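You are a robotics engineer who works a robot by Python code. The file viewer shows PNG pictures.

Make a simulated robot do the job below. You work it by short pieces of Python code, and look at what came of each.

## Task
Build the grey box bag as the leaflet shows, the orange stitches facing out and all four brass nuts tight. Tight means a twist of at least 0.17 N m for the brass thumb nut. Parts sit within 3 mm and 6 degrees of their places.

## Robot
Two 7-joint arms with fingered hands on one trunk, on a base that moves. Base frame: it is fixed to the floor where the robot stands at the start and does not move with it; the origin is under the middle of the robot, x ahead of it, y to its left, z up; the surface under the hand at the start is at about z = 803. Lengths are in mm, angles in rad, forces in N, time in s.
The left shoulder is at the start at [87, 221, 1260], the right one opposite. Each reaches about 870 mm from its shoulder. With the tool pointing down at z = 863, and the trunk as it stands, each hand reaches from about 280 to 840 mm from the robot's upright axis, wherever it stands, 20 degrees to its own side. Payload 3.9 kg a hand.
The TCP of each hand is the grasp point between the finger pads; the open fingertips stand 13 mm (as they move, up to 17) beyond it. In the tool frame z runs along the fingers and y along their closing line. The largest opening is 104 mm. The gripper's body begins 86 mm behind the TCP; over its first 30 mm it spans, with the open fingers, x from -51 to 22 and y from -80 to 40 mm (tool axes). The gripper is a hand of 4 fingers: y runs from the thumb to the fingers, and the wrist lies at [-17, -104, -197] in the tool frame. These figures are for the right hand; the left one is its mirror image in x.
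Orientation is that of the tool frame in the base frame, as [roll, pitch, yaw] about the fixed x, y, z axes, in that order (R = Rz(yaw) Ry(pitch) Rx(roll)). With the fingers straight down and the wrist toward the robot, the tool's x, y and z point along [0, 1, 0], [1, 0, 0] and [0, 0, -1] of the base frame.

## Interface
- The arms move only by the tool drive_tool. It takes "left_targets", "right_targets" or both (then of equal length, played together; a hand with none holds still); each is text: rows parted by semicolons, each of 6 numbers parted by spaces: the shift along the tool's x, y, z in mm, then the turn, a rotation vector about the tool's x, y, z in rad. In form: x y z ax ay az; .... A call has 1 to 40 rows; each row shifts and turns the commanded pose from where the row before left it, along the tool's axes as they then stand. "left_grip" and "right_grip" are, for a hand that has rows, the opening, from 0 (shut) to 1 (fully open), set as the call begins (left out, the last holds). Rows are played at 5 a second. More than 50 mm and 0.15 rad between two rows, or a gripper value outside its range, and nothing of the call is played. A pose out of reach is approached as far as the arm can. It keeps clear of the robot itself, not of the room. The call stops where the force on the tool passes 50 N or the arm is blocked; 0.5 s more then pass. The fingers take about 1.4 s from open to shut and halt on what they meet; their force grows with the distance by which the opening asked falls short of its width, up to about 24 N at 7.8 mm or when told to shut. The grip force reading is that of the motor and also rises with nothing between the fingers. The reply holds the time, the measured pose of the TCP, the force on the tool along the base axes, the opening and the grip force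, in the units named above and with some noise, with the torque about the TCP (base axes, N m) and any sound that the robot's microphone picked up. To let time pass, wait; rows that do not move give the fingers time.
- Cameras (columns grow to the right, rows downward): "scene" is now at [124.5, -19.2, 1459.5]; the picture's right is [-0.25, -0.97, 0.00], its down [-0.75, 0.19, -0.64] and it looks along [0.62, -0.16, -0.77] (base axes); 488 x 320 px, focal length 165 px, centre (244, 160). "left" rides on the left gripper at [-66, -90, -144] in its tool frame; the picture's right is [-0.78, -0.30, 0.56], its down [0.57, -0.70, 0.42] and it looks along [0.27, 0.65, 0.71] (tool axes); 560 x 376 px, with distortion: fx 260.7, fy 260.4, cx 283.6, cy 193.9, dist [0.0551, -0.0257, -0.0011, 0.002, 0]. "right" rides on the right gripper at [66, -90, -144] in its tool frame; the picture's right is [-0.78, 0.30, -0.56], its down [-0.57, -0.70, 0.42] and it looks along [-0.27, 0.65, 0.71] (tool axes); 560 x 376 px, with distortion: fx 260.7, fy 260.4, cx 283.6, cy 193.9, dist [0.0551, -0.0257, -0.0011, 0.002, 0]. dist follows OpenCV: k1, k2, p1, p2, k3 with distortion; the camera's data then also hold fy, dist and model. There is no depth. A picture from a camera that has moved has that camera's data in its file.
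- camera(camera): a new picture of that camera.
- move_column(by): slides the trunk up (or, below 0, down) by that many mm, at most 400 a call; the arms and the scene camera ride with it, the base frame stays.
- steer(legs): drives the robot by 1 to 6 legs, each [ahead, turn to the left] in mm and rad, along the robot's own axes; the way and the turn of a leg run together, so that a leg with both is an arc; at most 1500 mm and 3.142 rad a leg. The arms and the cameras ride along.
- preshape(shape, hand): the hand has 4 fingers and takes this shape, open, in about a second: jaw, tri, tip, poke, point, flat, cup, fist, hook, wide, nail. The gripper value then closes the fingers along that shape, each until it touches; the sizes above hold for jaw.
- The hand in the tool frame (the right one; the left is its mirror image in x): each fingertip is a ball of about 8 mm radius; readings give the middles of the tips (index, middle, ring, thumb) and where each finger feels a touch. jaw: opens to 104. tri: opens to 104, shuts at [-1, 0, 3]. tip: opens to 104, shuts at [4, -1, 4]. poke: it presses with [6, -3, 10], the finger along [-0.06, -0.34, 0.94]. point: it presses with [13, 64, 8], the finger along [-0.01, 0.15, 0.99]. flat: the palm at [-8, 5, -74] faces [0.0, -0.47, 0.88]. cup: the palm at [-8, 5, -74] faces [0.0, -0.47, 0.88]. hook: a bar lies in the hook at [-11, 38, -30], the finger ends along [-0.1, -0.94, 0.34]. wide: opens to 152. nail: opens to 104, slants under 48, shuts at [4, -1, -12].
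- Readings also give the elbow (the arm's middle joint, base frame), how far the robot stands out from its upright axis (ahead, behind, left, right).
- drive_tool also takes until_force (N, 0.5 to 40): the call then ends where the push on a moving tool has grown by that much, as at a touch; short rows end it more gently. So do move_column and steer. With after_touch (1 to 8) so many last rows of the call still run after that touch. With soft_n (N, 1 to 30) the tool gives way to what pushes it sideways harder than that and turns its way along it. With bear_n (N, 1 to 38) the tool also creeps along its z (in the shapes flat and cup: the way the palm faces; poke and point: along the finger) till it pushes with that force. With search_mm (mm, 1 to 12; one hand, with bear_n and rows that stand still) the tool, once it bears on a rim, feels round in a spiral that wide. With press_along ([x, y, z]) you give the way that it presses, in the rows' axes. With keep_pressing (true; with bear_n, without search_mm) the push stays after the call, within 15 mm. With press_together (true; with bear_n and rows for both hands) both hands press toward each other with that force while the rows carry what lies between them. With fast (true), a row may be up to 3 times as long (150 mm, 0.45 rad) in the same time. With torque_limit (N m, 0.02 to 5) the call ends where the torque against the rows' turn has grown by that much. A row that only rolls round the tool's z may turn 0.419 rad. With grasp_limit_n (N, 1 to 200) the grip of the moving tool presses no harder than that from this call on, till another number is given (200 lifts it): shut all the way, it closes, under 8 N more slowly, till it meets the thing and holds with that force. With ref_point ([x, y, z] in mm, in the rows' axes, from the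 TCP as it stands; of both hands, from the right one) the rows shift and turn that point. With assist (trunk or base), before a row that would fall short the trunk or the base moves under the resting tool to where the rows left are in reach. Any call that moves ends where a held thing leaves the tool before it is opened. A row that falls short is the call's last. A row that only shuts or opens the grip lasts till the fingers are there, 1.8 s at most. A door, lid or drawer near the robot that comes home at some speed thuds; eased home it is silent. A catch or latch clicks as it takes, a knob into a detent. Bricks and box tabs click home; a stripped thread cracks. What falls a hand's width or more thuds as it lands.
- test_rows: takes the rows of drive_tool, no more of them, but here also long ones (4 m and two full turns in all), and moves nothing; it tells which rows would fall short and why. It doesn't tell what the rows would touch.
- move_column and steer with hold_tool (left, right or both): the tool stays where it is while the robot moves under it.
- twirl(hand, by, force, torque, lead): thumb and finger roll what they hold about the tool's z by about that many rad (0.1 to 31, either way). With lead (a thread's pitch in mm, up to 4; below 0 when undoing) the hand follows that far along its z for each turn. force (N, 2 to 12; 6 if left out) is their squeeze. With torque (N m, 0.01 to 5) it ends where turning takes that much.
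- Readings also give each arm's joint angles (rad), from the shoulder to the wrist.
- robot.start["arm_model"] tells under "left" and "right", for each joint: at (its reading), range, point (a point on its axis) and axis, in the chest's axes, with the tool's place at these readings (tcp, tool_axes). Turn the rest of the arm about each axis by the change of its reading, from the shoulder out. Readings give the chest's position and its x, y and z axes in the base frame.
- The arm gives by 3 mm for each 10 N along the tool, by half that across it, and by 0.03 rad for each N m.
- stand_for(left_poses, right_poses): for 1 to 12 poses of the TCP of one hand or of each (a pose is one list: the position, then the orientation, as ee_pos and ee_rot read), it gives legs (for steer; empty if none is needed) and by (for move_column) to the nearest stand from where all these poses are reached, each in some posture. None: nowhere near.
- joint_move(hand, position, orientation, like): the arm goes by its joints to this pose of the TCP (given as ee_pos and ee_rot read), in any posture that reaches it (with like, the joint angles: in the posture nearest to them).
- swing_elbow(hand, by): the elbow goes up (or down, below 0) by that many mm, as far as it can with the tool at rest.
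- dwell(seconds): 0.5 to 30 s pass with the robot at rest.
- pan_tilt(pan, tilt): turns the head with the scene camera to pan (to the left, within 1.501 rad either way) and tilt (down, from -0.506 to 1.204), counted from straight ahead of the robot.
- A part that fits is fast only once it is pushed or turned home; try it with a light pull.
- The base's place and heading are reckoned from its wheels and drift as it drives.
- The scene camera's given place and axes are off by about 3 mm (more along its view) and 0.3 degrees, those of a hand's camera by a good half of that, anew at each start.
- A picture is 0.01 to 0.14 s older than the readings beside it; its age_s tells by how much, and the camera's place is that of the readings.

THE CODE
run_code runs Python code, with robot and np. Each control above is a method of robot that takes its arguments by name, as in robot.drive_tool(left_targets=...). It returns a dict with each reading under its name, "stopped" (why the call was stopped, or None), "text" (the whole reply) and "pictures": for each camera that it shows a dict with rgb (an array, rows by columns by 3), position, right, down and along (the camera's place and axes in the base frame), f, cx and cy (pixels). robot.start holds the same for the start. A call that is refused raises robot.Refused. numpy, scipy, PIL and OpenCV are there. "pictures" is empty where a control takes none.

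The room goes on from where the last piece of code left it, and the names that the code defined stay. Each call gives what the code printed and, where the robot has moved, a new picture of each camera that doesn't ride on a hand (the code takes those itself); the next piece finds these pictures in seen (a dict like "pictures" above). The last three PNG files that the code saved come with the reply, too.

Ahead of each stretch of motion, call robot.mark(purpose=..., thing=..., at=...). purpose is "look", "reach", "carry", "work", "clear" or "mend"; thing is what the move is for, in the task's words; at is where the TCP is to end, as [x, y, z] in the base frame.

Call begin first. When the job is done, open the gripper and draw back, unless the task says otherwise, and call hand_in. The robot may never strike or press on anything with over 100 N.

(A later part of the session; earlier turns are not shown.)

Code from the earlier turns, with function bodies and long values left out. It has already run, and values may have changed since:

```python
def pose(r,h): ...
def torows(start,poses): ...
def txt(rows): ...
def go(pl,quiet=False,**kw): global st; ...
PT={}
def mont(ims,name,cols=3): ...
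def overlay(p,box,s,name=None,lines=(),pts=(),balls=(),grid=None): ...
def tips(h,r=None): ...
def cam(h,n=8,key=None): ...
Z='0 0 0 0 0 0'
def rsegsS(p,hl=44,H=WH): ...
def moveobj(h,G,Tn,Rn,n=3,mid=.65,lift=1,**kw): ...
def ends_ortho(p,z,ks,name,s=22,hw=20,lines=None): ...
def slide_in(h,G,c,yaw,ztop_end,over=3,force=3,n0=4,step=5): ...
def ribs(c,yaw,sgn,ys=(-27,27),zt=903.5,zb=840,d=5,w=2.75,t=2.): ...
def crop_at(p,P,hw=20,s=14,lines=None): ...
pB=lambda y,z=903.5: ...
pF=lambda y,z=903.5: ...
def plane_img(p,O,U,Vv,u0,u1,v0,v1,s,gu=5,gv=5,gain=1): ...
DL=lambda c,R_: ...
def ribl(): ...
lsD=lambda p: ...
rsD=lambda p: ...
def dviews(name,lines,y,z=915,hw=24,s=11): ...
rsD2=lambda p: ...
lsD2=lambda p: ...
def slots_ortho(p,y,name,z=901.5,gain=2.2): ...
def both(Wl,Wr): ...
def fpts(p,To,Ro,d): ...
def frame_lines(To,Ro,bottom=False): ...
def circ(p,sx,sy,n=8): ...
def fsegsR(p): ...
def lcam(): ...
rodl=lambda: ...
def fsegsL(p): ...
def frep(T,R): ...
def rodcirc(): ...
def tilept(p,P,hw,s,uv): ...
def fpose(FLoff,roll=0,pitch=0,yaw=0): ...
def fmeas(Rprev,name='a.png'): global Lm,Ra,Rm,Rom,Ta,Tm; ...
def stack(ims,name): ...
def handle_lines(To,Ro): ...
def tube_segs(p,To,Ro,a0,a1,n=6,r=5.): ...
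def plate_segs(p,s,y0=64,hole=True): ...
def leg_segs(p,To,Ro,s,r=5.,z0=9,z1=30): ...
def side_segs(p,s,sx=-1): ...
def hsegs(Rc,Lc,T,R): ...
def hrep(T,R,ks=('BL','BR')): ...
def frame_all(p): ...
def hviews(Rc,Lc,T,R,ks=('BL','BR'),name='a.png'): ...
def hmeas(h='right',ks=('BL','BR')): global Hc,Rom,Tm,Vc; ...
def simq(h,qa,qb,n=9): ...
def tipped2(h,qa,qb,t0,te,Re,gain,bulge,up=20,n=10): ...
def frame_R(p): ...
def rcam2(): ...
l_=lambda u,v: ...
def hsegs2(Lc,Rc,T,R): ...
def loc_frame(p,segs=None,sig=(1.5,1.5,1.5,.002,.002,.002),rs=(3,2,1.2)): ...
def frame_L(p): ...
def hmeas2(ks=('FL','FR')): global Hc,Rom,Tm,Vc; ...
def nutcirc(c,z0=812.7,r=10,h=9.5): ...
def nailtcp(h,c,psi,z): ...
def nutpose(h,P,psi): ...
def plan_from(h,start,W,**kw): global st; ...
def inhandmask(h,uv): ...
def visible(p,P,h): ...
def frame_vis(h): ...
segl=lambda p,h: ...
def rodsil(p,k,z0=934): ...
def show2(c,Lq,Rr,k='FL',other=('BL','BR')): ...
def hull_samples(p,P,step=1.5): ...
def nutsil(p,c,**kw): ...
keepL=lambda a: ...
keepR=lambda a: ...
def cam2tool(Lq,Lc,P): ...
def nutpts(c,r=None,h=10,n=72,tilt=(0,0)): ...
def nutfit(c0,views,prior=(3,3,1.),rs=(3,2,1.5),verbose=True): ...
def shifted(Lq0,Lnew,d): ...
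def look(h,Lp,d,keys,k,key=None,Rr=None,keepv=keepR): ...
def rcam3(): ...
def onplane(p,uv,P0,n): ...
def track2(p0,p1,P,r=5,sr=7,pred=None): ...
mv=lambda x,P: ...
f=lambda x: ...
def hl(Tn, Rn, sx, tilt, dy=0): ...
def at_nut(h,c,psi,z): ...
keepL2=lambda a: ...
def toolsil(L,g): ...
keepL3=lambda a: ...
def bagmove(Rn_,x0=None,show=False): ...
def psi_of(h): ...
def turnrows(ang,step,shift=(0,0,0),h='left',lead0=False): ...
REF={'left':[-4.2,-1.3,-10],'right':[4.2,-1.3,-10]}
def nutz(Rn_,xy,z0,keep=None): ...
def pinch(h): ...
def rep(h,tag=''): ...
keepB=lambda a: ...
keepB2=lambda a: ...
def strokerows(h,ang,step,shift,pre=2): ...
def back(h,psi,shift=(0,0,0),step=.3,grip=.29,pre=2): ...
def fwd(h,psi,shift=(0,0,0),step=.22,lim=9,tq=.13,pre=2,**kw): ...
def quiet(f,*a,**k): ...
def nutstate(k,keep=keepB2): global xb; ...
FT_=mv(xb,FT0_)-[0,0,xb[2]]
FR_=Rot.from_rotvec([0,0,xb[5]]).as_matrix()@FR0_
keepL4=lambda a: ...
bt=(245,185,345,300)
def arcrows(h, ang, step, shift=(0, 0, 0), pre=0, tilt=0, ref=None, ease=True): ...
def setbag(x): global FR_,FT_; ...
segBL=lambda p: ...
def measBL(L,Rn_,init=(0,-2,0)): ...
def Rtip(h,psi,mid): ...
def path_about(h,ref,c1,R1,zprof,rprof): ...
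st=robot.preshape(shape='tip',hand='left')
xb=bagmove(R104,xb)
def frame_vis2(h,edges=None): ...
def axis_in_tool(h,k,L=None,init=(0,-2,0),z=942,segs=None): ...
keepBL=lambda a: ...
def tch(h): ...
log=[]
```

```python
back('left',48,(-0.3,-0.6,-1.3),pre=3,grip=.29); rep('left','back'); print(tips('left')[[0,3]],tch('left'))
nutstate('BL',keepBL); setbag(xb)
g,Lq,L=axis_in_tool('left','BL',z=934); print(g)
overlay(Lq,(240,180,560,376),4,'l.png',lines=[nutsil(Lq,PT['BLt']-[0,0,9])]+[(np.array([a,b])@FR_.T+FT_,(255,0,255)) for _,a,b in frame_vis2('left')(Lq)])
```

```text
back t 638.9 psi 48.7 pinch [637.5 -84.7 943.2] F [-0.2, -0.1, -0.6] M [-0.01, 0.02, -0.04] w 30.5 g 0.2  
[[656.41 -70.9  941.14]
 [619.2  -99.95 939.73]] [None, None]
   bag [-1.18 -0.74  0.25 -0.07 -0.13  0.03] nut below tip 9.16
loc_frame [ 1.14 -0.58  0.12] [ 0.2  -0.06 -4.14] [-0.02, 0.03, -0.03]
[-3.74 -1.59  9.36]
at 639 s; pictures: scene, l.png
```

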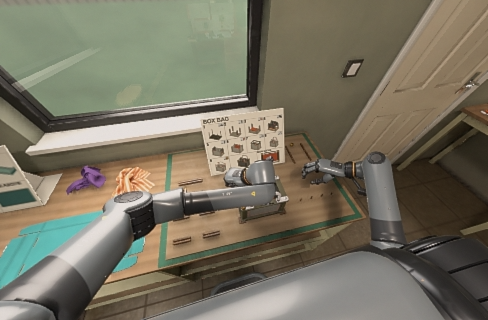

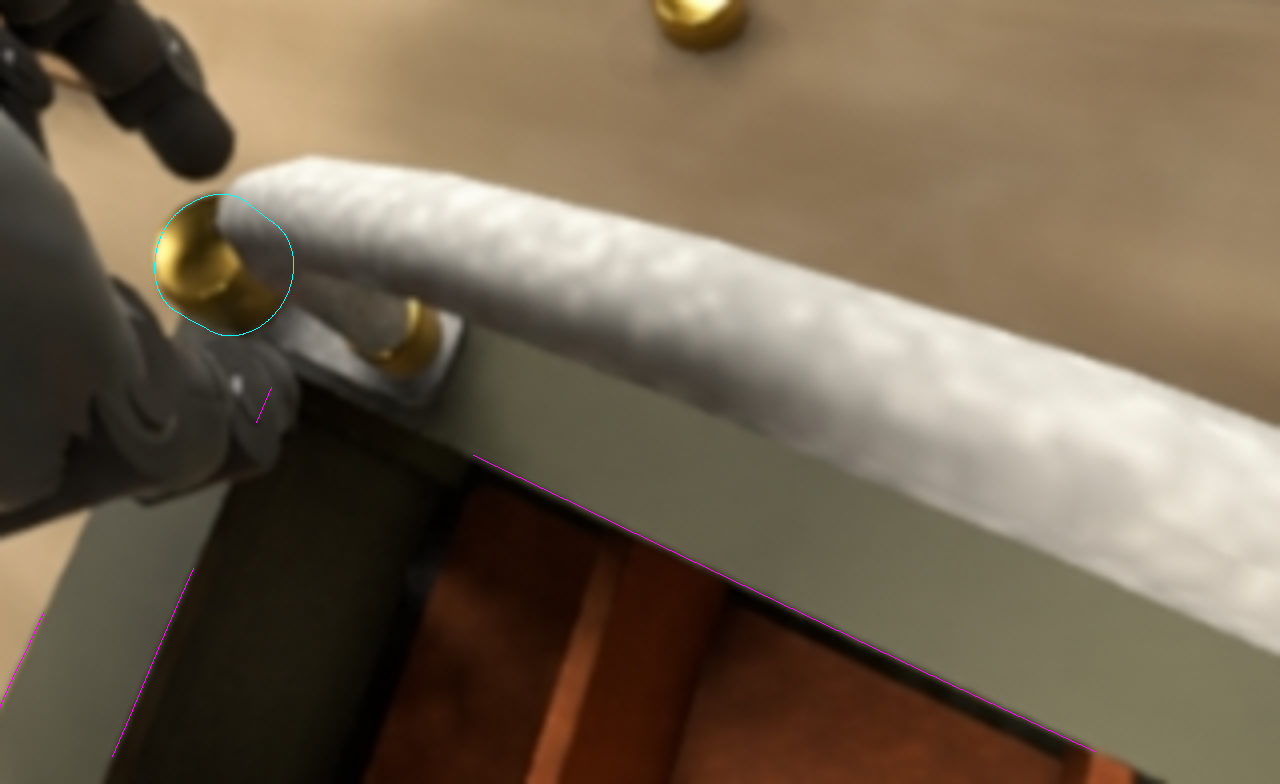

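```python
log=[]
for i in range(3):
    if i: back('left',48,(-0.5,1.0,0),pre=3,grip=.29); rep('left','back')
    go({'left_targets':Z},left_grip=0,grasp_limit_n=200,quiet=True); rep('left','grip'); m0=st['left_moment'][2]
    go({'left_targets':strokerows('left',np.radians(psi_of('left')+10),.07,(0.5,-1.0,0),pre=0)},ref_point=REF['left'],torque_limit=.19,quiet=True); rep('left','turn'); print(st['left_fingertips'],tch('left'))
    log.append((cam('left',n=4),nutstate('BL',keepBL)))
    if st['stopped'] or st['left_moment'][2]>.15 or np.abs(st['left_contact_force']).max()>4: break
mont([overlay(l,(230,150,370,300),4,lines=[toolsil(l,[-3.9,-1,9.4])]) for l,_ in log]+[overlay(r,(165,70,235,135),8) for _,r in log],'a.png',len(log))
```

```text
grip t 640.4 psi 48.6 pinch [638.9 -82.7 943.8] F [0.3, 3.7, 0.4] M [0.0, -0.02, -0.02] w 11.6 g 24.0  
turn t 644.0 psi -10.1 pinch [642.2 -81.7 944.4] F [3.7, 8.7, 0.5] M [0.02, 0.01, 0.02] w 10.6 g 24.0  
[[-7.2, 11.1, 3.6], [10.9, -2.1, -57.3], [29.6, -3.1, -63.6], [0.2, -13.0, 2.5]] [[-8.1, 7.4, 3.5], [-1.9, -8.7, 1.4]]
   bag [-1.44 -2.65  1.34  0.27 -0.11 -0.26] nut below tip 8.92
at 644 s; pictures: scene, a.png
```

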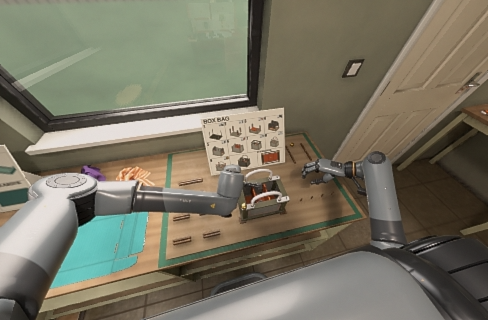

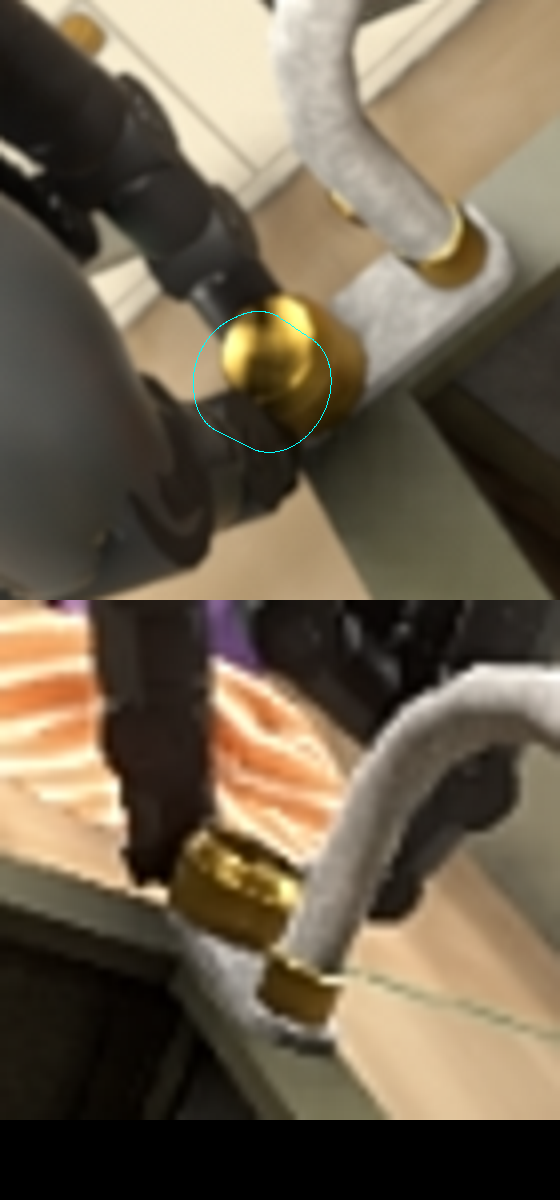

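```python
back('left',52,(-0.6,0.6,0),pre=3,grip=.29); rep('left','back'); print(tips('left')[[0,3]],tch('left'))
nutstate('BL',keepBL); setbag(xb)
g,Lq,L=axis_in_tool('left','BL',z=934); print(g)
keepL5=lambda a:((a>120)&(a<240))
c=nutfit(np.r_[PT['BLt'][:2],934],[(Lq,keepL5)],prior=(2,2,.2)); print(cam2tool(Lq,L,c))
overlay(Lq,(240,180,560,376),4,'l.png',lines=[nutsil(Lq,PT['BLt']-[0,0,9])]+[(np.array([a,b])@FR_.T+FT_,(255,0,255)) for _,a,b in frame_vis2('left')(Lq)])
```

```text
back t 646.5 psi 52.1 pinch [638.7 -86.7 945.5] F [-0.2, -0.8, 0.2] M [-0.03, 0.03, 0.03] w 31.5 g 0.1  
[[ 656.85  -71.7   942.79]
 [ 621.58 -102.48  940.77]] [None, None]
   bag [-1.31 -2.14  0.85 -0.11  0.03 -0.25] nut below tip 9.22
loc_frame [-0.16 -0.86 -0.36] [-0.4  -0.12 -2.36] [-0.0, -0.03, 0.0]
[-4.02 -0.55 11.14]
nut [640.33 -89.5  934.  ] bias [0.01] [14]
[-4.63 -0.31 11.17]
at 647 s; pictures: scene, l.png
```

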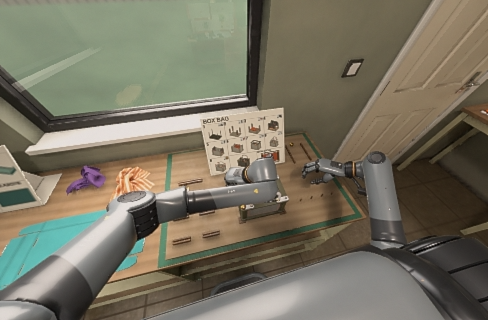

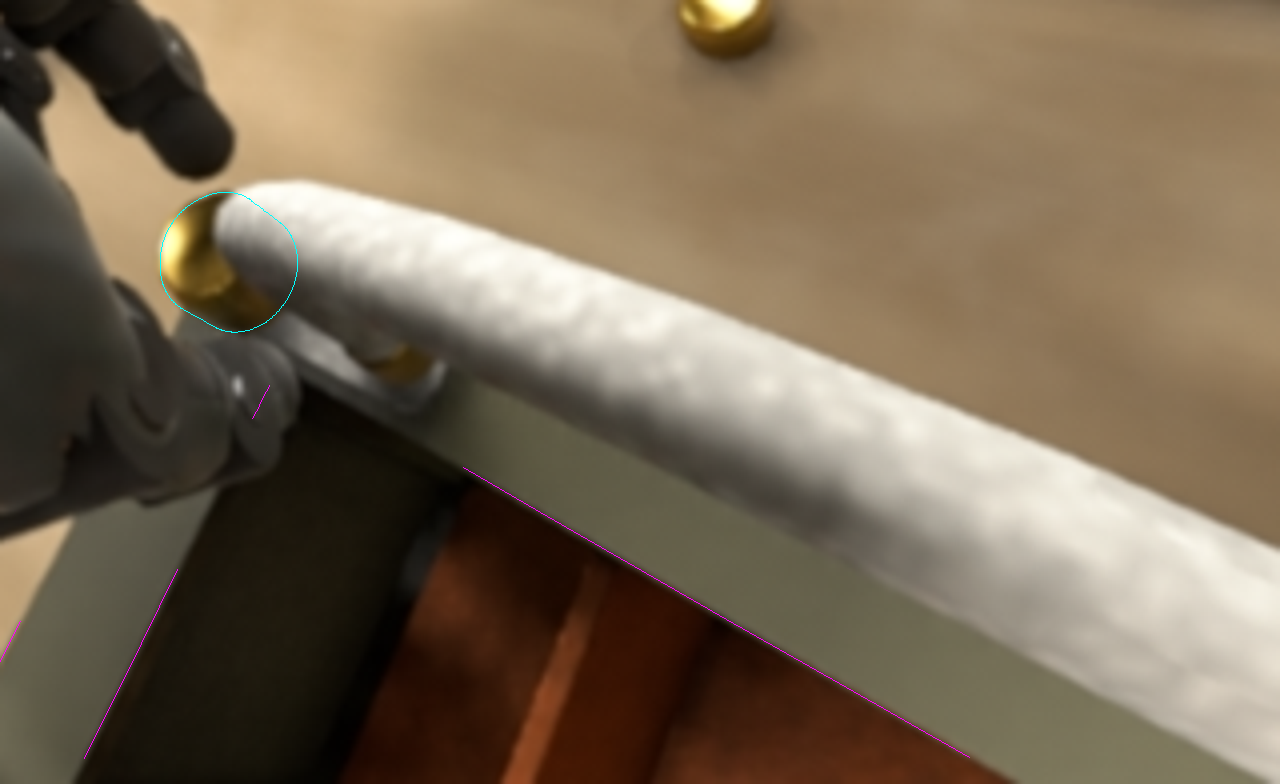

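```python
def fwd2(h,psi,corr=(0,0,0),shift=(0,0,0),step=.2,lim=9,tq=.13):
    rows=strokerows(h,np.radians(psi_of(h)-psi),step,shift,2)
    go({h+'_targets':'%.2f %.2f %.2f 0 0 0.001; '%tuple(corr)+rows},quiet=True,ref_point=REF[h],grasp_limit_n=lim,torque_limit=tq,**{h+'_grip':0})
REF['left']=[-3.4,-1.6,3]
TG=np.array([-3.3,-1.6,10.0])
log=[]
for i in range(4):
    if i:
        back('left',52,(-0.4,1.0,0),pre=3,grip=.29); rep('left','back'); setbag(xb); g,Lq,L=quiet(axis_in_tool,'left','BL',z=934); print('   axis',np.round(g,1))
    cr=np.clip((g-TG)*.7,-1.5,1.5)
    fwd2('left',-18,cr,(0.4,-1.0,0),step=.16,lim=10,tq=.09); rep('left','fwd '); print(tch('left'))
    log.append((cam('left',n=4),nutstate('BL',keepBL)))
    if st['stopped'] or st['left_moment'][2]>.08 or np.abs(st['left_contact_force']).max()>4.5: break
mont([overlay(l,(230,150,370,300),3,lines=[toolsil(l,TG)]) for l,_ in log]+[overlay(r,(165,70,235,135),6) for _,r in log],'a.png',len(log))
```

```text
fwd  t 649.4 psi -18.4 pinch [638.2 -85.7 944.6] F [0.7, 1.5, 1.3] M [-0.03, 0.06, 0.06] w 15.4 g 8.4  
[[-7.2, 8.8, 5.0], [-2.0, -14.5, 6.3]]
   bag [-1.46 -2.54  1.03 -0.15  0.02 -0.28] nut below tip 9.13
back t 651.6 psi 52.4 pinch [638.3 -84.5 944.9] F [0.1, 0.0, -0.3] M [-0.03, 0.01, -0.03] w 29.5 g 0.2  
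   axis [-4.1 -1.1 10.8]
fwd  t 654.5 psi -18.7 pinch [638.6 -87.6 944.5] F [-1.5, -1.8, 0.3] M [-0.01, -0.02, 0.04] w 11.4 g 10.0  
[[-8.0, 9.5, 5.1], [-0.3, -11.1, 2.5]]
   bag [-1.48 -2.15  0.94 -0.18  0.04 -0.32] nut below tip 9.21
back t 656.8 psi 52.6 pinch [636.5 -84.9 944.2] F [0.5, -0.2, -0.5] M [-0.01, 0.0, -0.03] w 31.9 g 0.0  
   axis [-4.3 -0.4 10.1]
fwd  t 660.1 psi -18.1 pinch [640.8 -87.1 943.5] F [-1.3, 0.5, 6.9] M [0.05, 0.39, 0.03] w 12.2 g 9.6  
[None, None]
   bag [-1.73 -1.43  0.76 -0.17 -0.02 -0.16] nut below tip 9.30
at 660 s; pictures: scene, a.png
```

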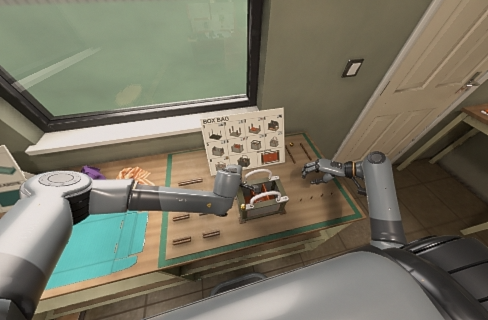

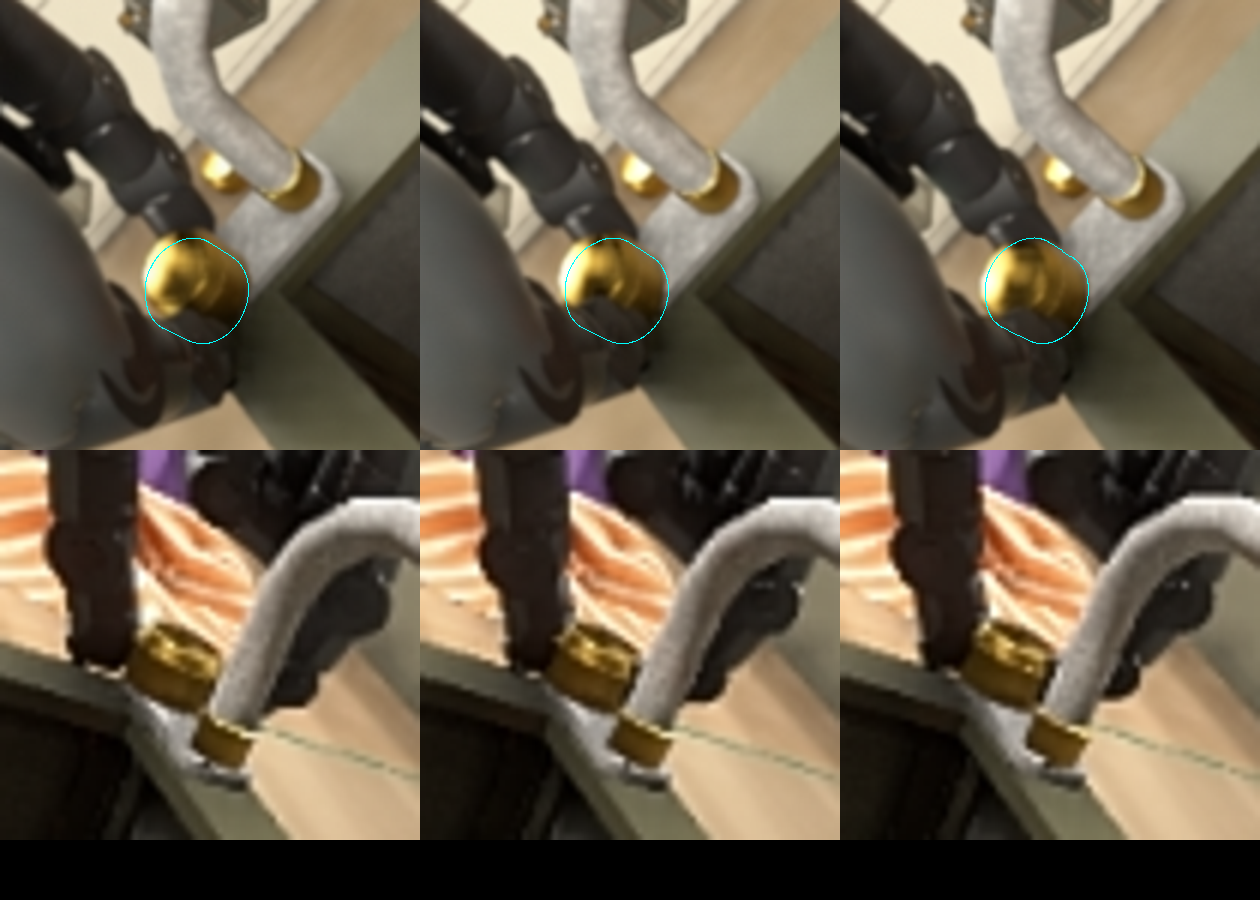

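```python
print(st['text'][:520])
st=robot.dwell(seconds=0.5); print(st['text'][:560])
Lx=cam('left'); Rx_=nutstate('BL',keepBL)
overlay(Lx,(180,120,420,376),4,'l.png'); overlay(Rx_,(130,20,260,150),8,'r.png')
```

```text
time: 660.1
left_ee_pos: [643.4, -84.4, 943.7]
left_ee_rot: [3.084, -0.021, 1.256]
left_contact_force: [-1.3, 0.5, 6.9]
left_moment: [0.05, 0.39, 0.03]
left_width: 12.2
left_grasp_force: 9.6
left_shape: tip
left_fingertips: [[-6.5, 8.1, 3.5], [10.7, -2.8, -56.6], [29.7, -5.0, -63.7], [0.6, -15.7, 3.0]]
left_joint angles: [1.19, 0.531, -1.766, 1.826, 0.312, -1.107, 1.723]
left_elbow: [501.5, 290.4, 1259.7]
right_ee_pos: [575.4, -380.3, 964.4]
right_ee_rot: [2.706, -0.155, 2.404]
right_contact_force: [-0.8, 0.2, 0.2]
time: 660.7
left_ee_pos: [643.3, -84.4, 943.6]
left_ee_rot: [3.084, -0.021, 1.256]
left_contact_force: [2.1, -0.5, 0.2]
left_mean force: [1.85, -0.83, 0.79]
left_moment: [-0.04, 0.01, 0.05]
left_width: 12.3
left_grasp_force: 9.6
left_shape: tip
left_fingertips: [[-6.5, 8.1, 3.5], [10.7, -2.8, -56.6], [29.8, -4.6, -63.6], [0.6, -15.7, 3.0]]
left_touch: [[-8.0, 7.0, 5.1], -, -, [-0.4, -13.0, 2.2]]
left_joint angles: [1.19, 0.531, -1.766, 1.826, 0.311, -1.107, 1.723]
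left_elbow: [501.5, 290.4, 1259.7]
right_ee_pos: [575.4, -380.3, 964.4]
right_ee_rot: [2.70
   bag [-1.72 -1.34  0.84 -0.13 -0.04 -0.08] nut below tip 9.59
at 661 s; pictures: scene, l.png, r.png
```

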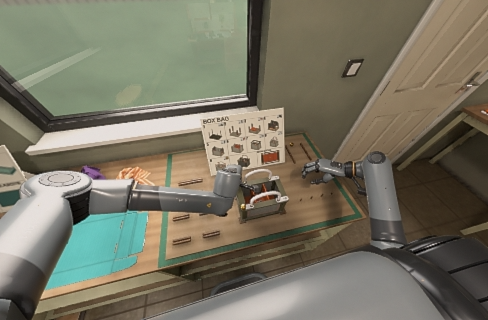

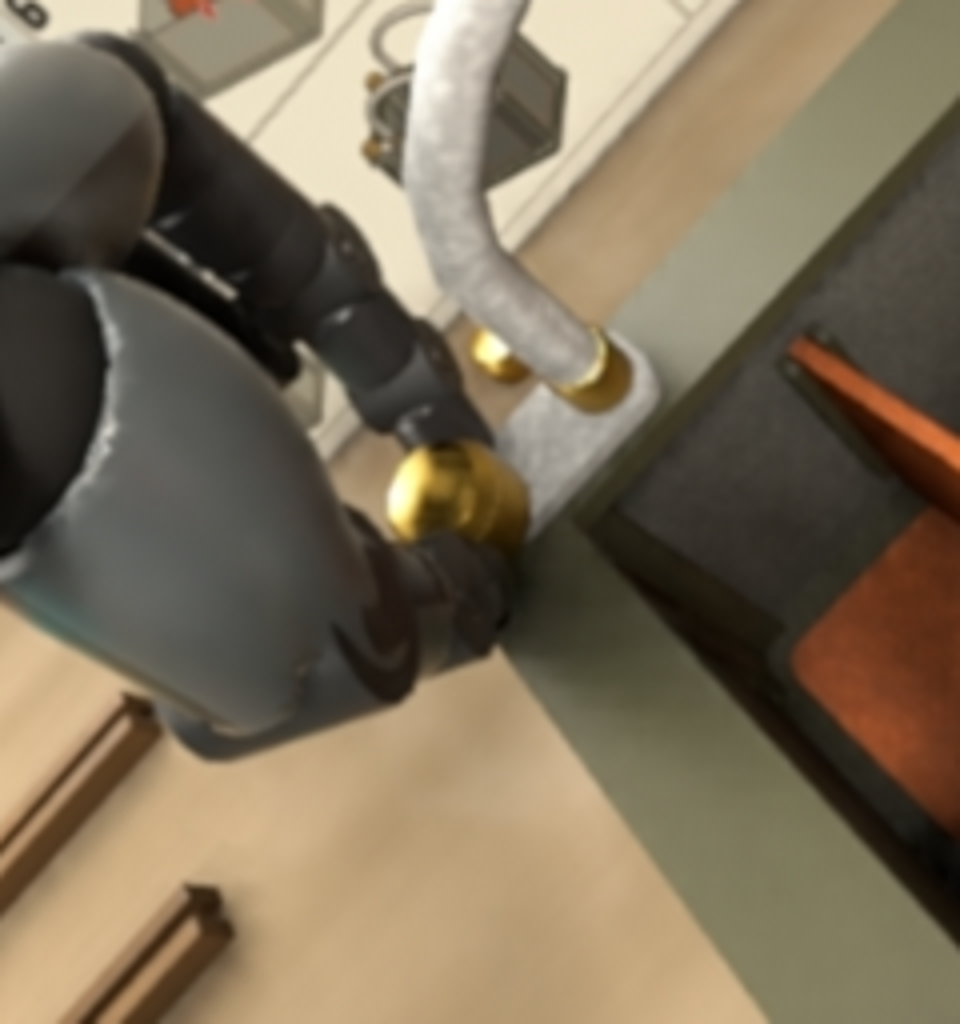

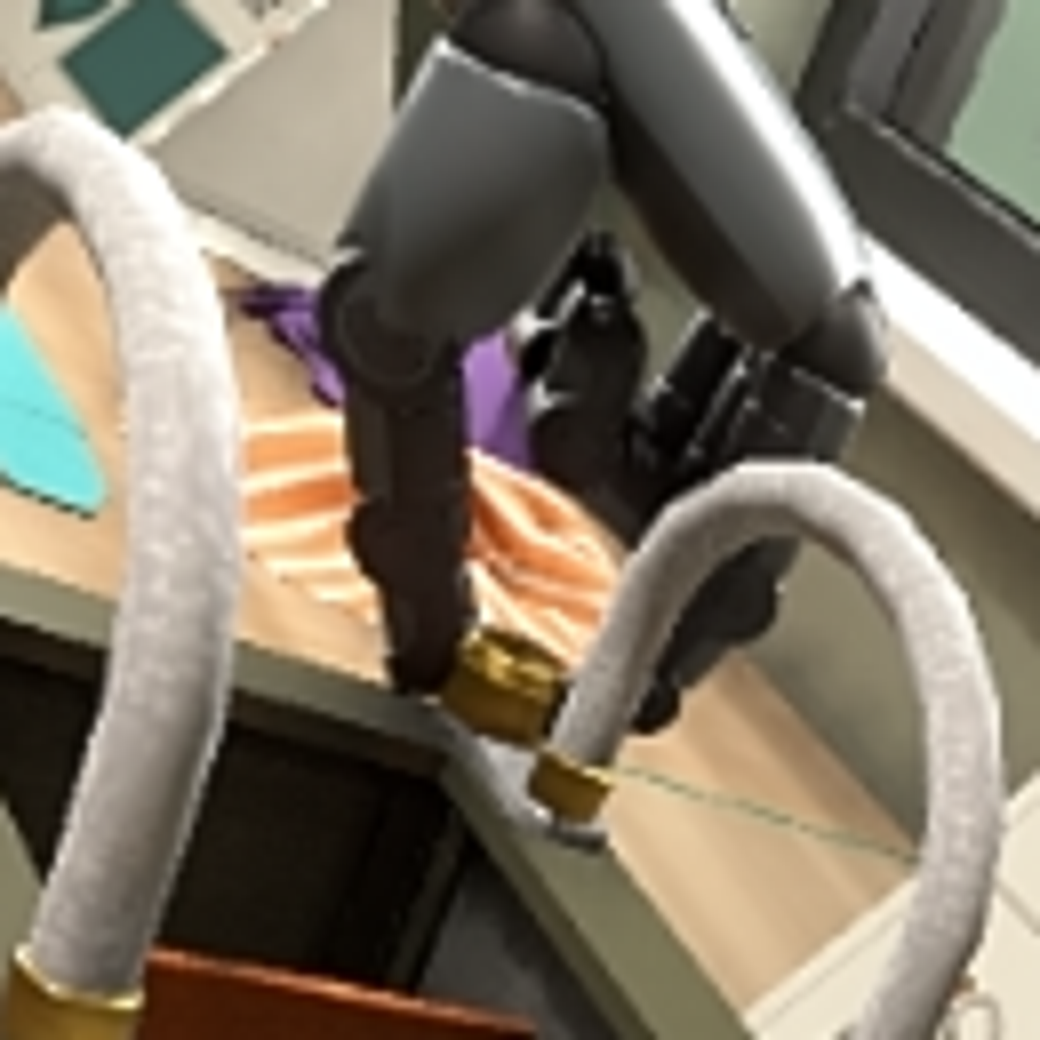

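```python
log=[]
for i in range(3):
    back('left',52,(-0.4,0.6,0.5 if i==0 else 0),pre=3,grip=.29); rep('left','back'); setbag(xb); g,Lq,L=quiet(axis_in_tool,'left','BL',z=934); print('   axis',np.round(g,1))
    cr=np.clip((g-TG)*.7,-1.5,1.5)
    fwd2('left',-18,cr,(0.4,-1.0,0),step=.16,lim=10,tq=.09); rep('left','fwd '); print(st['left_fingertips'][::3],tch('left'))
    log.append((cam('left',n=4),nutstate('BL',keepBL)))
    if st['stopped'] or st['left_moment'][2]>.08 or np.abs(st['left_contact_force']).max()>4.5: break
mont([overlay(l,(230,150,370,300),3,lines=[toolsil(l,TG)]) for l,_ in log]+[overlay(r,(165,70,235,135),6) for _,r in log],'a.png',len(log))
```

```text
back t 663.4 psi 52.0 pinch [639.5 -85.1 944.1] F [-0.2, -0.2, -0.1] M [0.0, -0.03, -0.02] w 30.8 g 0.1  
   axis [-2.3 -2.  10. ]
fwd  t 667.1 psi -18.1 pinch [639.6 -86.3 944.5] F [2.2, -0.3, 0.1] M [0.01, 0.0, 0.06] w 10.6 g 10.2  
[[-8.4, 8.2, 3.9], [0.3, -14.6, 2.0]] [[-7.8, 7.8, 3.9], [-0.8, -12.1, 2.3]]
   bag [-1.8  -1.37  0.72 -0.09  0.03 -0.06] nut below tip 9.27
back t 669.4 psi 52.1 pinch [638.1 -86.  944.6] F [-0.2, 0.2, 0.9] M [0.05, -0.01, 0.02] w 28.8 g 0.1  
   axis [-2.6 -0.1 10.5]
fwd  t 672.3 psi -18.0 pinch [642.5 -80.7 942.1] F [4.6, 6.9, -0.3] M [0.02, -0.01, 0.1] w 8.5 g 10.4  
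[[-7.2, 8.0, 2.5], [1.5, -9.7, 2.0]] [[-8.3, 5.5, 3.0], [-1.3, -7.7, 2.4]]
   bag [-1.98 -2.91  1.36 -0.02 -0.08 -0.12] nut below tip 9.76
at 672 s; pictures: scene, a.png
```

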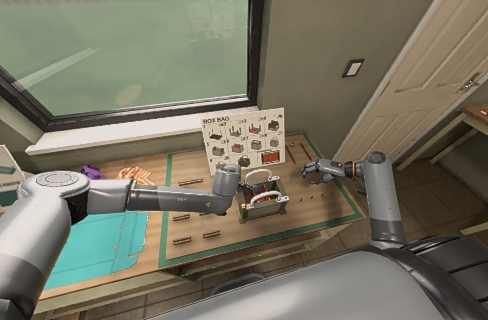

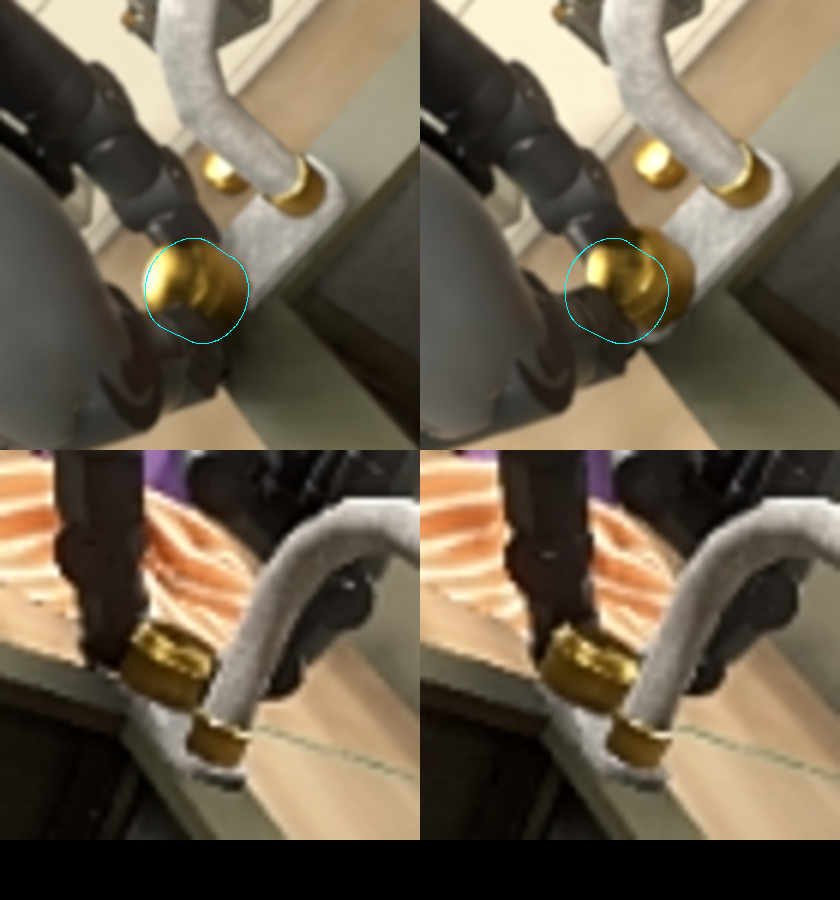

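```python
back('left',34,(-0.4,0.3,-0.8),pre=3,grip=.29,step=.2); rep('left','back'); print(tips('left')[[0,3]],tch('left'))
r_=nutstate('BL',keepBL); setbag(xb)
g,Lq,L=axis_in_tool('left','BL',z=934); print(g)
c=nutfit(np.r_[PT['BLt'][:2],933.8],[(Lq,keepL4)],prior=(2,2,.2)); g2=cam2tool(Lq,L,c); print(g2)
mont([overlay(Lq,(240,180,460,376),4,lines=[nutsil(Lq,c)]+[(np.array([a,b])@FR_.T+FT_,(255,0,255)) for _,a,b in frame_vis2('left')(Lq)]),overlay(r_,(165,70,235,135),11)],'a.png',2)
```

```text
back t 674.9 psi 34.0 pinch [638.  -86.4 945.1] F [-0.5, 0.0, 4.1] M [-0.07, 0.11, 0.03] w 28.6 g 0.1  
[[661.53 -77.95 941.81]
 [618.26 -96.07 940.97]] [None, None]
   bag [-1.63 -2.41  0.93 -0.12  0.05 -0.05] nut below tip 9.67
loc_frame [-0.42 -1.68 -0.77] [ 0.45  0.03 -6.29] [0.0, -0.04, 0.12, 0.05]
[-2.81 -0.76 10.44]
nut [639.23 -90.67 933.81] bias [0.41] [42]
[-3.94 -1.39 10.64]
at 675 s; pictures: scene, a.png
```

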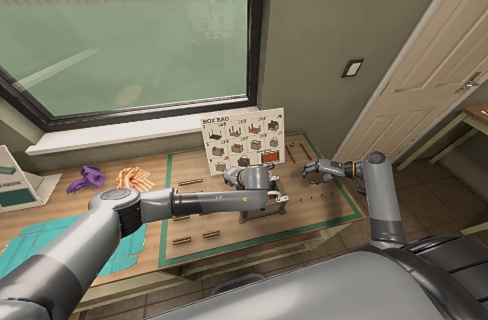

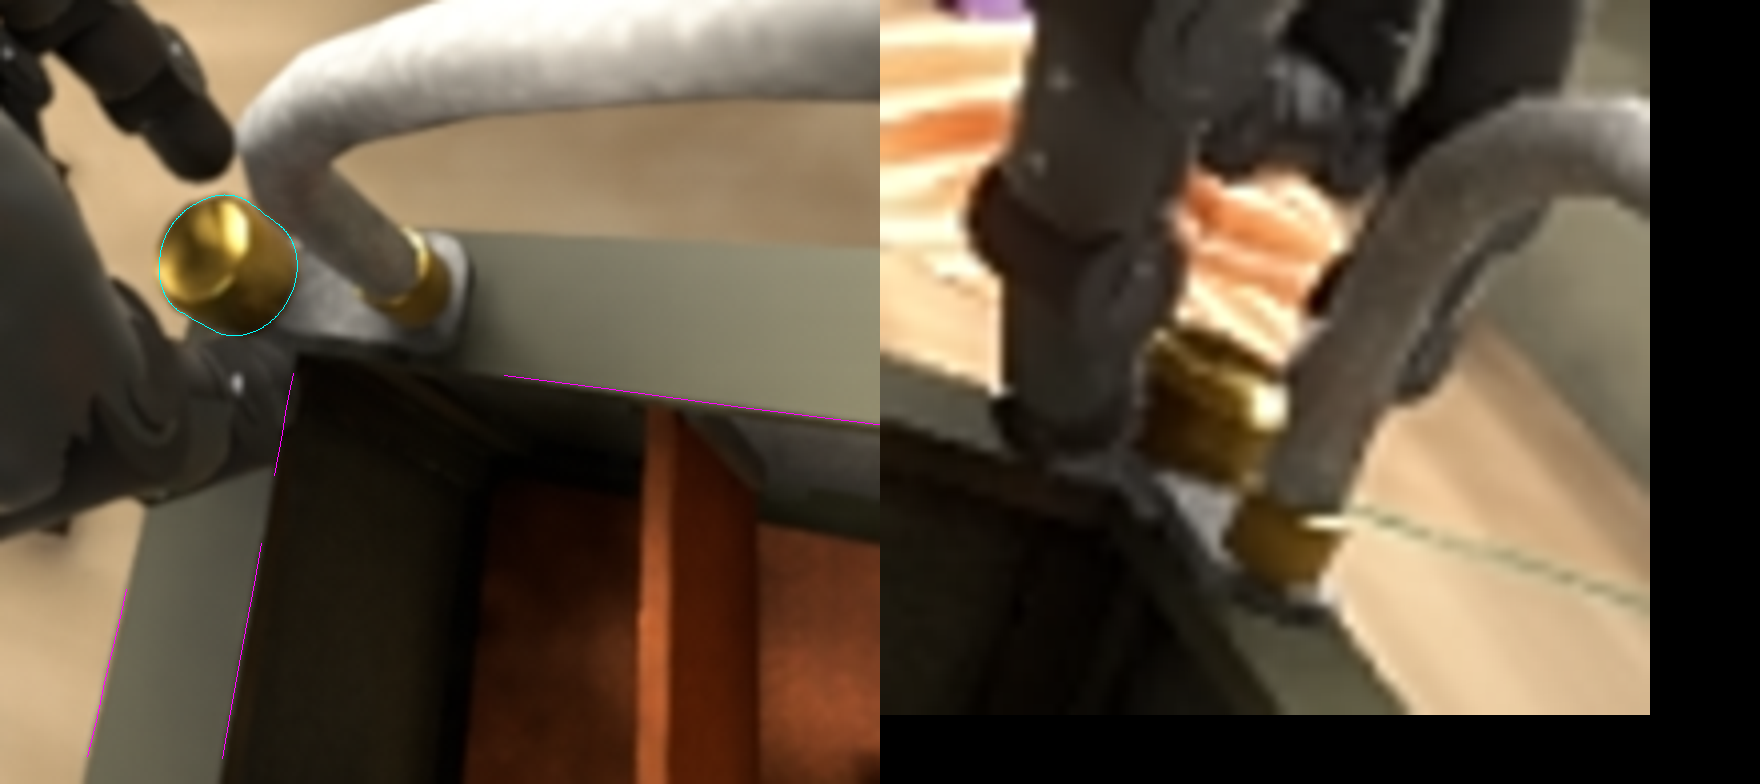

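```python
go({'left_targets':'-0.5 0.3 0 0.035 0 0; -0.4 0.3 0 0.035 0 0; '+Z+'; '+Z},ref_point=REF['left'],quiet=True); rep('left','level'); print(st['left_mean force'],tips('left')[[0,3]])
g,Lq,L=axis_in_tool('left','BL',z=934); c=nutfit(np.r_[PT['BLt'][:2],933.8],[(Lq,keepL4)],prior=(2,2,.2)); g2=cam2tool(Lq,L,c); print(g,g2)
```

```text
level t 675.7 psi 33.6 pinch [640.4 -85.3 943.4] F [-0.5, 0.2, -0.1] M [-0.01, 0.01, 0.0] w 28.6 g 0.2  
[0.09, -0.36, -0.41] [[663.74 -77.14 938.55]
 [620.4  -94.97 940.67]]
loc_frame [-0.01 -2.2  -0.19] [ 0.41  0.2  -6.31] [0.02, 0.02, -0.0]
nut [638.4  -90.5  933.82] bias [0.61] [35]
[-1.86 -2.74  9.26] [-2.4  -3.95  9.47]
at 676 s; pictures: scene
```

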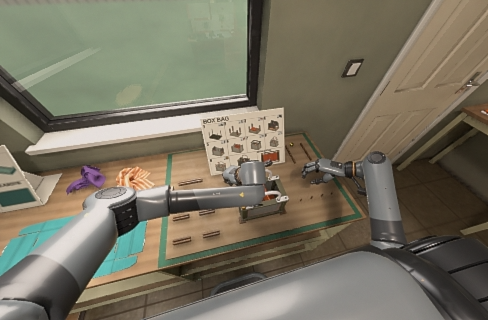

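```python
REF['left']=[-3.0,-2.2,3]
go({'left_targets':'0.2 -0.9 0 0 0 0; '+Z},left_grip=0,grasp_limit_n=200,quiet=True); rep('left','grip'); print(st['left_fingertips'][::3],tch('left'))
La=cam('left',n=6)
if np.abs(st['left_contact_force']).max()<4:
    go({'left_targets':'; '.join(['0 0 0 0 0 0.06']*9)},ref_point=REF['left'],torque_limit=0.19,quiet=True); rep('left','turn'); print(st['left_fingertips'][::3],tch('left'))
Lb=cam('left',n=6); r_=nutstate('BL',keepBL)
mont([overlay(l,bt,5,lines=[toolsil(l,[-3,-2.2,9.4])]) for l in (La,Lb)]+[overlay(r_,(165,70,235,135),9)],'a.png',3)
```

```text
grip t 677.9 psi 33.7 pinch [637.9 -86.3 943.1] F [1.3, -0.1, 0.5] M [0.05, -0.05, 0.16] w 12.2 g 23.9  
[[-8.3, 10.9, 4.2], [0.3, -18.1, 3.0]] [[-6.7, 5.9, 4.2], [0.7, -13.2, 2.0]]
turn t 681.0 psi 3.3 pinch [644.2 -82.8 946.3] F [9.4, 5.9, 4.2] M [-0.02, -0.08, 0.07] w 7.2 g 24.0  
[[-6.4, -3.4, -0.9], [1.1, 2.6, -4.3]] [[-5.5, -3.7, 3.6], None]
   bag [-2.3  -1.02  2.75 -0.77 -1.4  -0.17] nut below tip 6.26
at 681 s; pictures: scene, a.png
```

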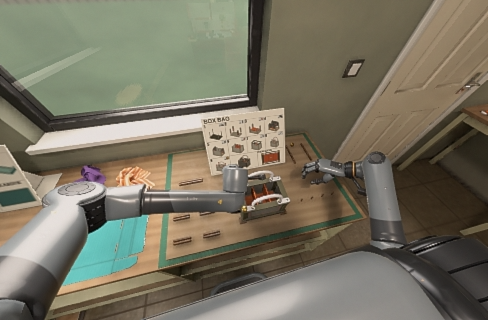

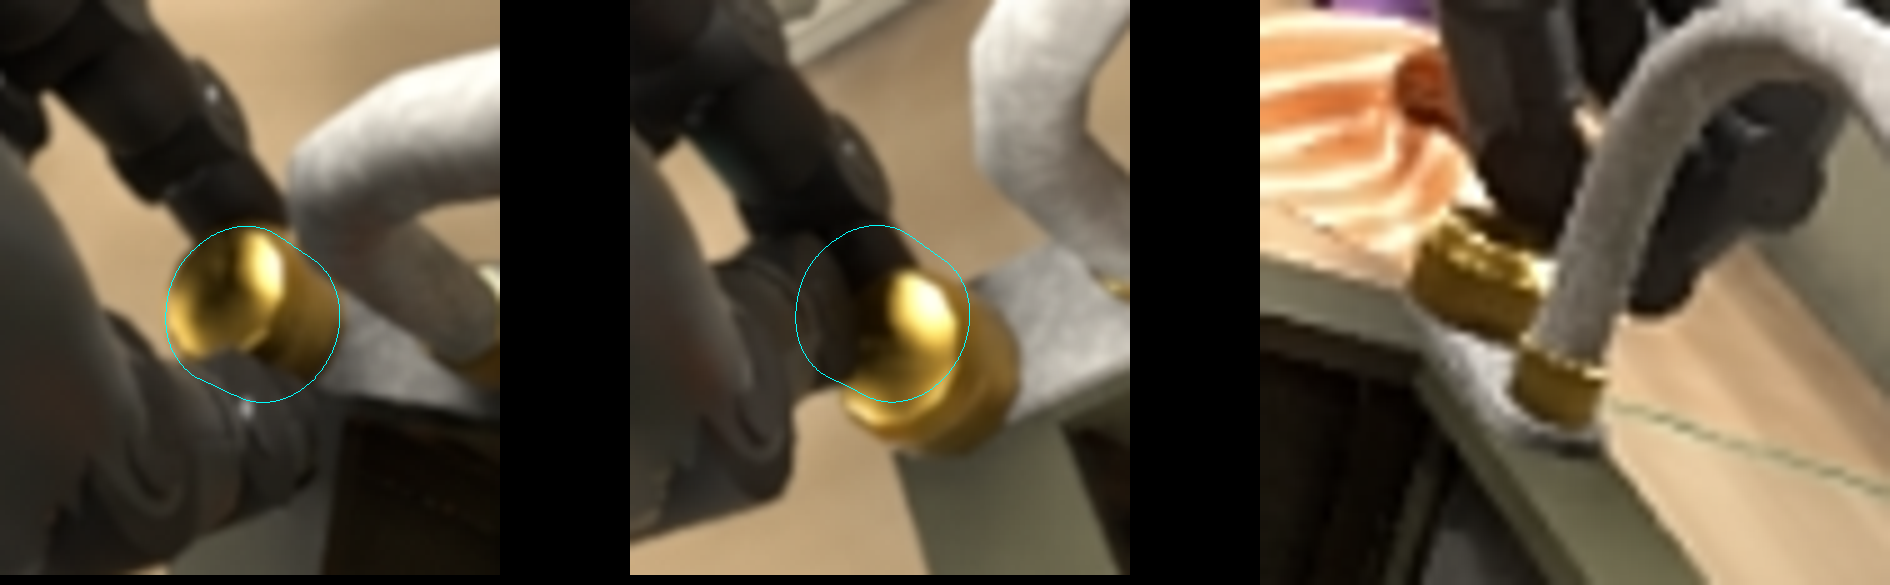

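```python
t,R=pose(st,'left')
P=[(t+np.array(d,float),R) for d in ((2,1.5,1),(4,3,2),(6,5,3),(8,7,3.5),(10,9,4))]
robot.mark(purpose='mend',thing='box bag tilted by the finger',at=P[-1][0].tolist())
go({'left_targets':txt(torows((t,R),P))+'; '+Z},grasp_limit_n=1.5,quiet=True); rep('left','ease'); print(st['left_fingertips'][::3],tch('left'))
Lb=cam('left',n=6); r_=quiet(rcam3); xb=bagmove(r_,np.array([-1.5,-1.5,.5,0,0,0]))
mont([overlay(Lb,(230,150,370,320),5),overlay(r_,(50,40,280,320),3)],'a.png',2)
```

```text
ease t 681.7 psi 2.9 pinch [645.1 -82.  947.1] F [3.8, 1.3, 0.1] M [0.02, -0.02, 0.02] w 6.8 g 9.8 stopped in row 2 (left hand): the held thing left the tool; the commanded pose is now the measured one 
[[-5.4, -4.9, -1.1], [2.6, 2.7, -4.1]] [[-3.0, -2.2, 0.4], None]
bag [-1.86 -0.19  2.17 -0.9  -1.43 -0.04] 10
FL [-1.7 -0.2 -1. ] tip [529.5 -82.2 942.7]; FR [-1.9 -0.1  2. ] tip [ 523.  -257.9  945.1]; BL [-1.8 -0.2  2.4] tip [635.5 -85.3 945.1]; BR [-2.  -0.2  5.3] tip [ 629.1 -261.8  947.7];
at 682 s; pictures: scene, a.png
```

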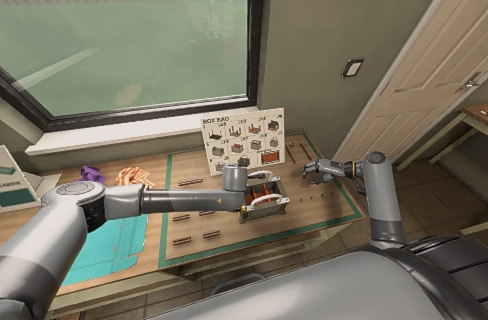

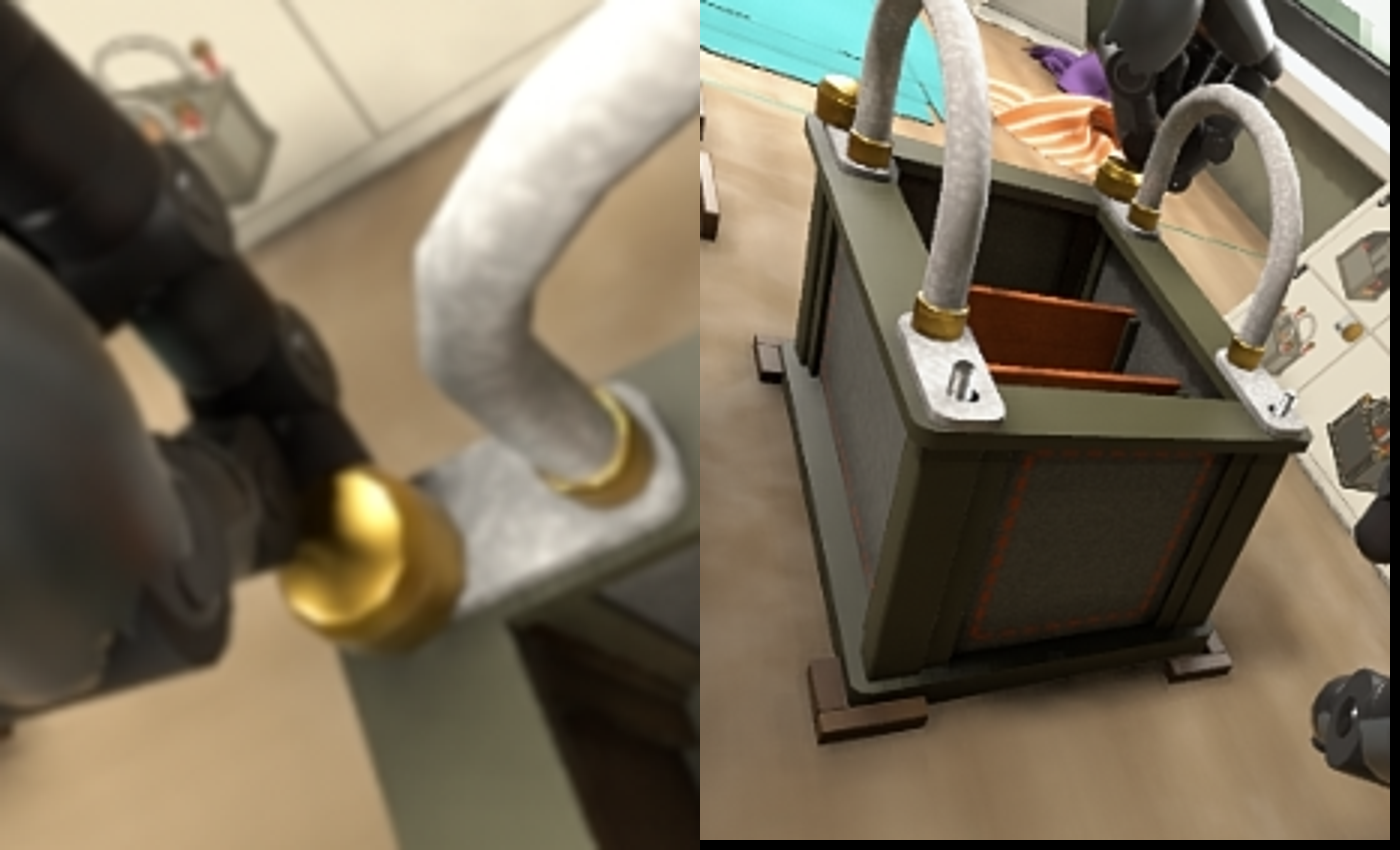

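```python
t,R=pose(st,'left')
P=[(t+np.array(d,float),R) for d in ((1.5,0.3,-.3),(3,0.6,-.6),(4.5,1,-.9),(6,1.5,-1),(7.5,2,-1),(9,3,-1),(10.5,4,-.5))]
go({'left_targets':txt(torows((t,R),P))+'; '+Z},quiet=True); rep('left','ease'); print(st['left_fingertips'][::3],tch('left'))
Lb=cam('left',n=6); r_=quiet(rcam3); xb=bagmove(r_,np.array([-1.5,-1.5,.5,0,0,0]))
mont([overlay(Lb,(230,150,370,320),5),overlay(r_,(50,40,280,320),3)],'a.png',2)
```

```text
ease t 684.0 psi 2.9 pinch [653.1 -80.  946.6] F [1.5, 0.3, -0.5] M [0.02, -0.02, 0.02] w 0.1 g 1.4  
[[-7.0, -1.0, 2.6], [2.5, -1.2, 0.7]] [None, None]
bag [-1.82 -2.38  0.94 -0.16  0.03 -0.02] 11
FL [-1.8 -2.4  0.7] tip [532.8 -86.  943.9]; FR [-1.9 -2.4  1.2] tip [ 526.4 -261.8  944.3]; BL [-1.8 -2.4  0.6] tip [638.8 -89.2 943.6]; BR [-1.9 -2.4  1.2] tip [ 632.5 -265.6  944.1];
at 684 s; pictures: scene, a.png
```

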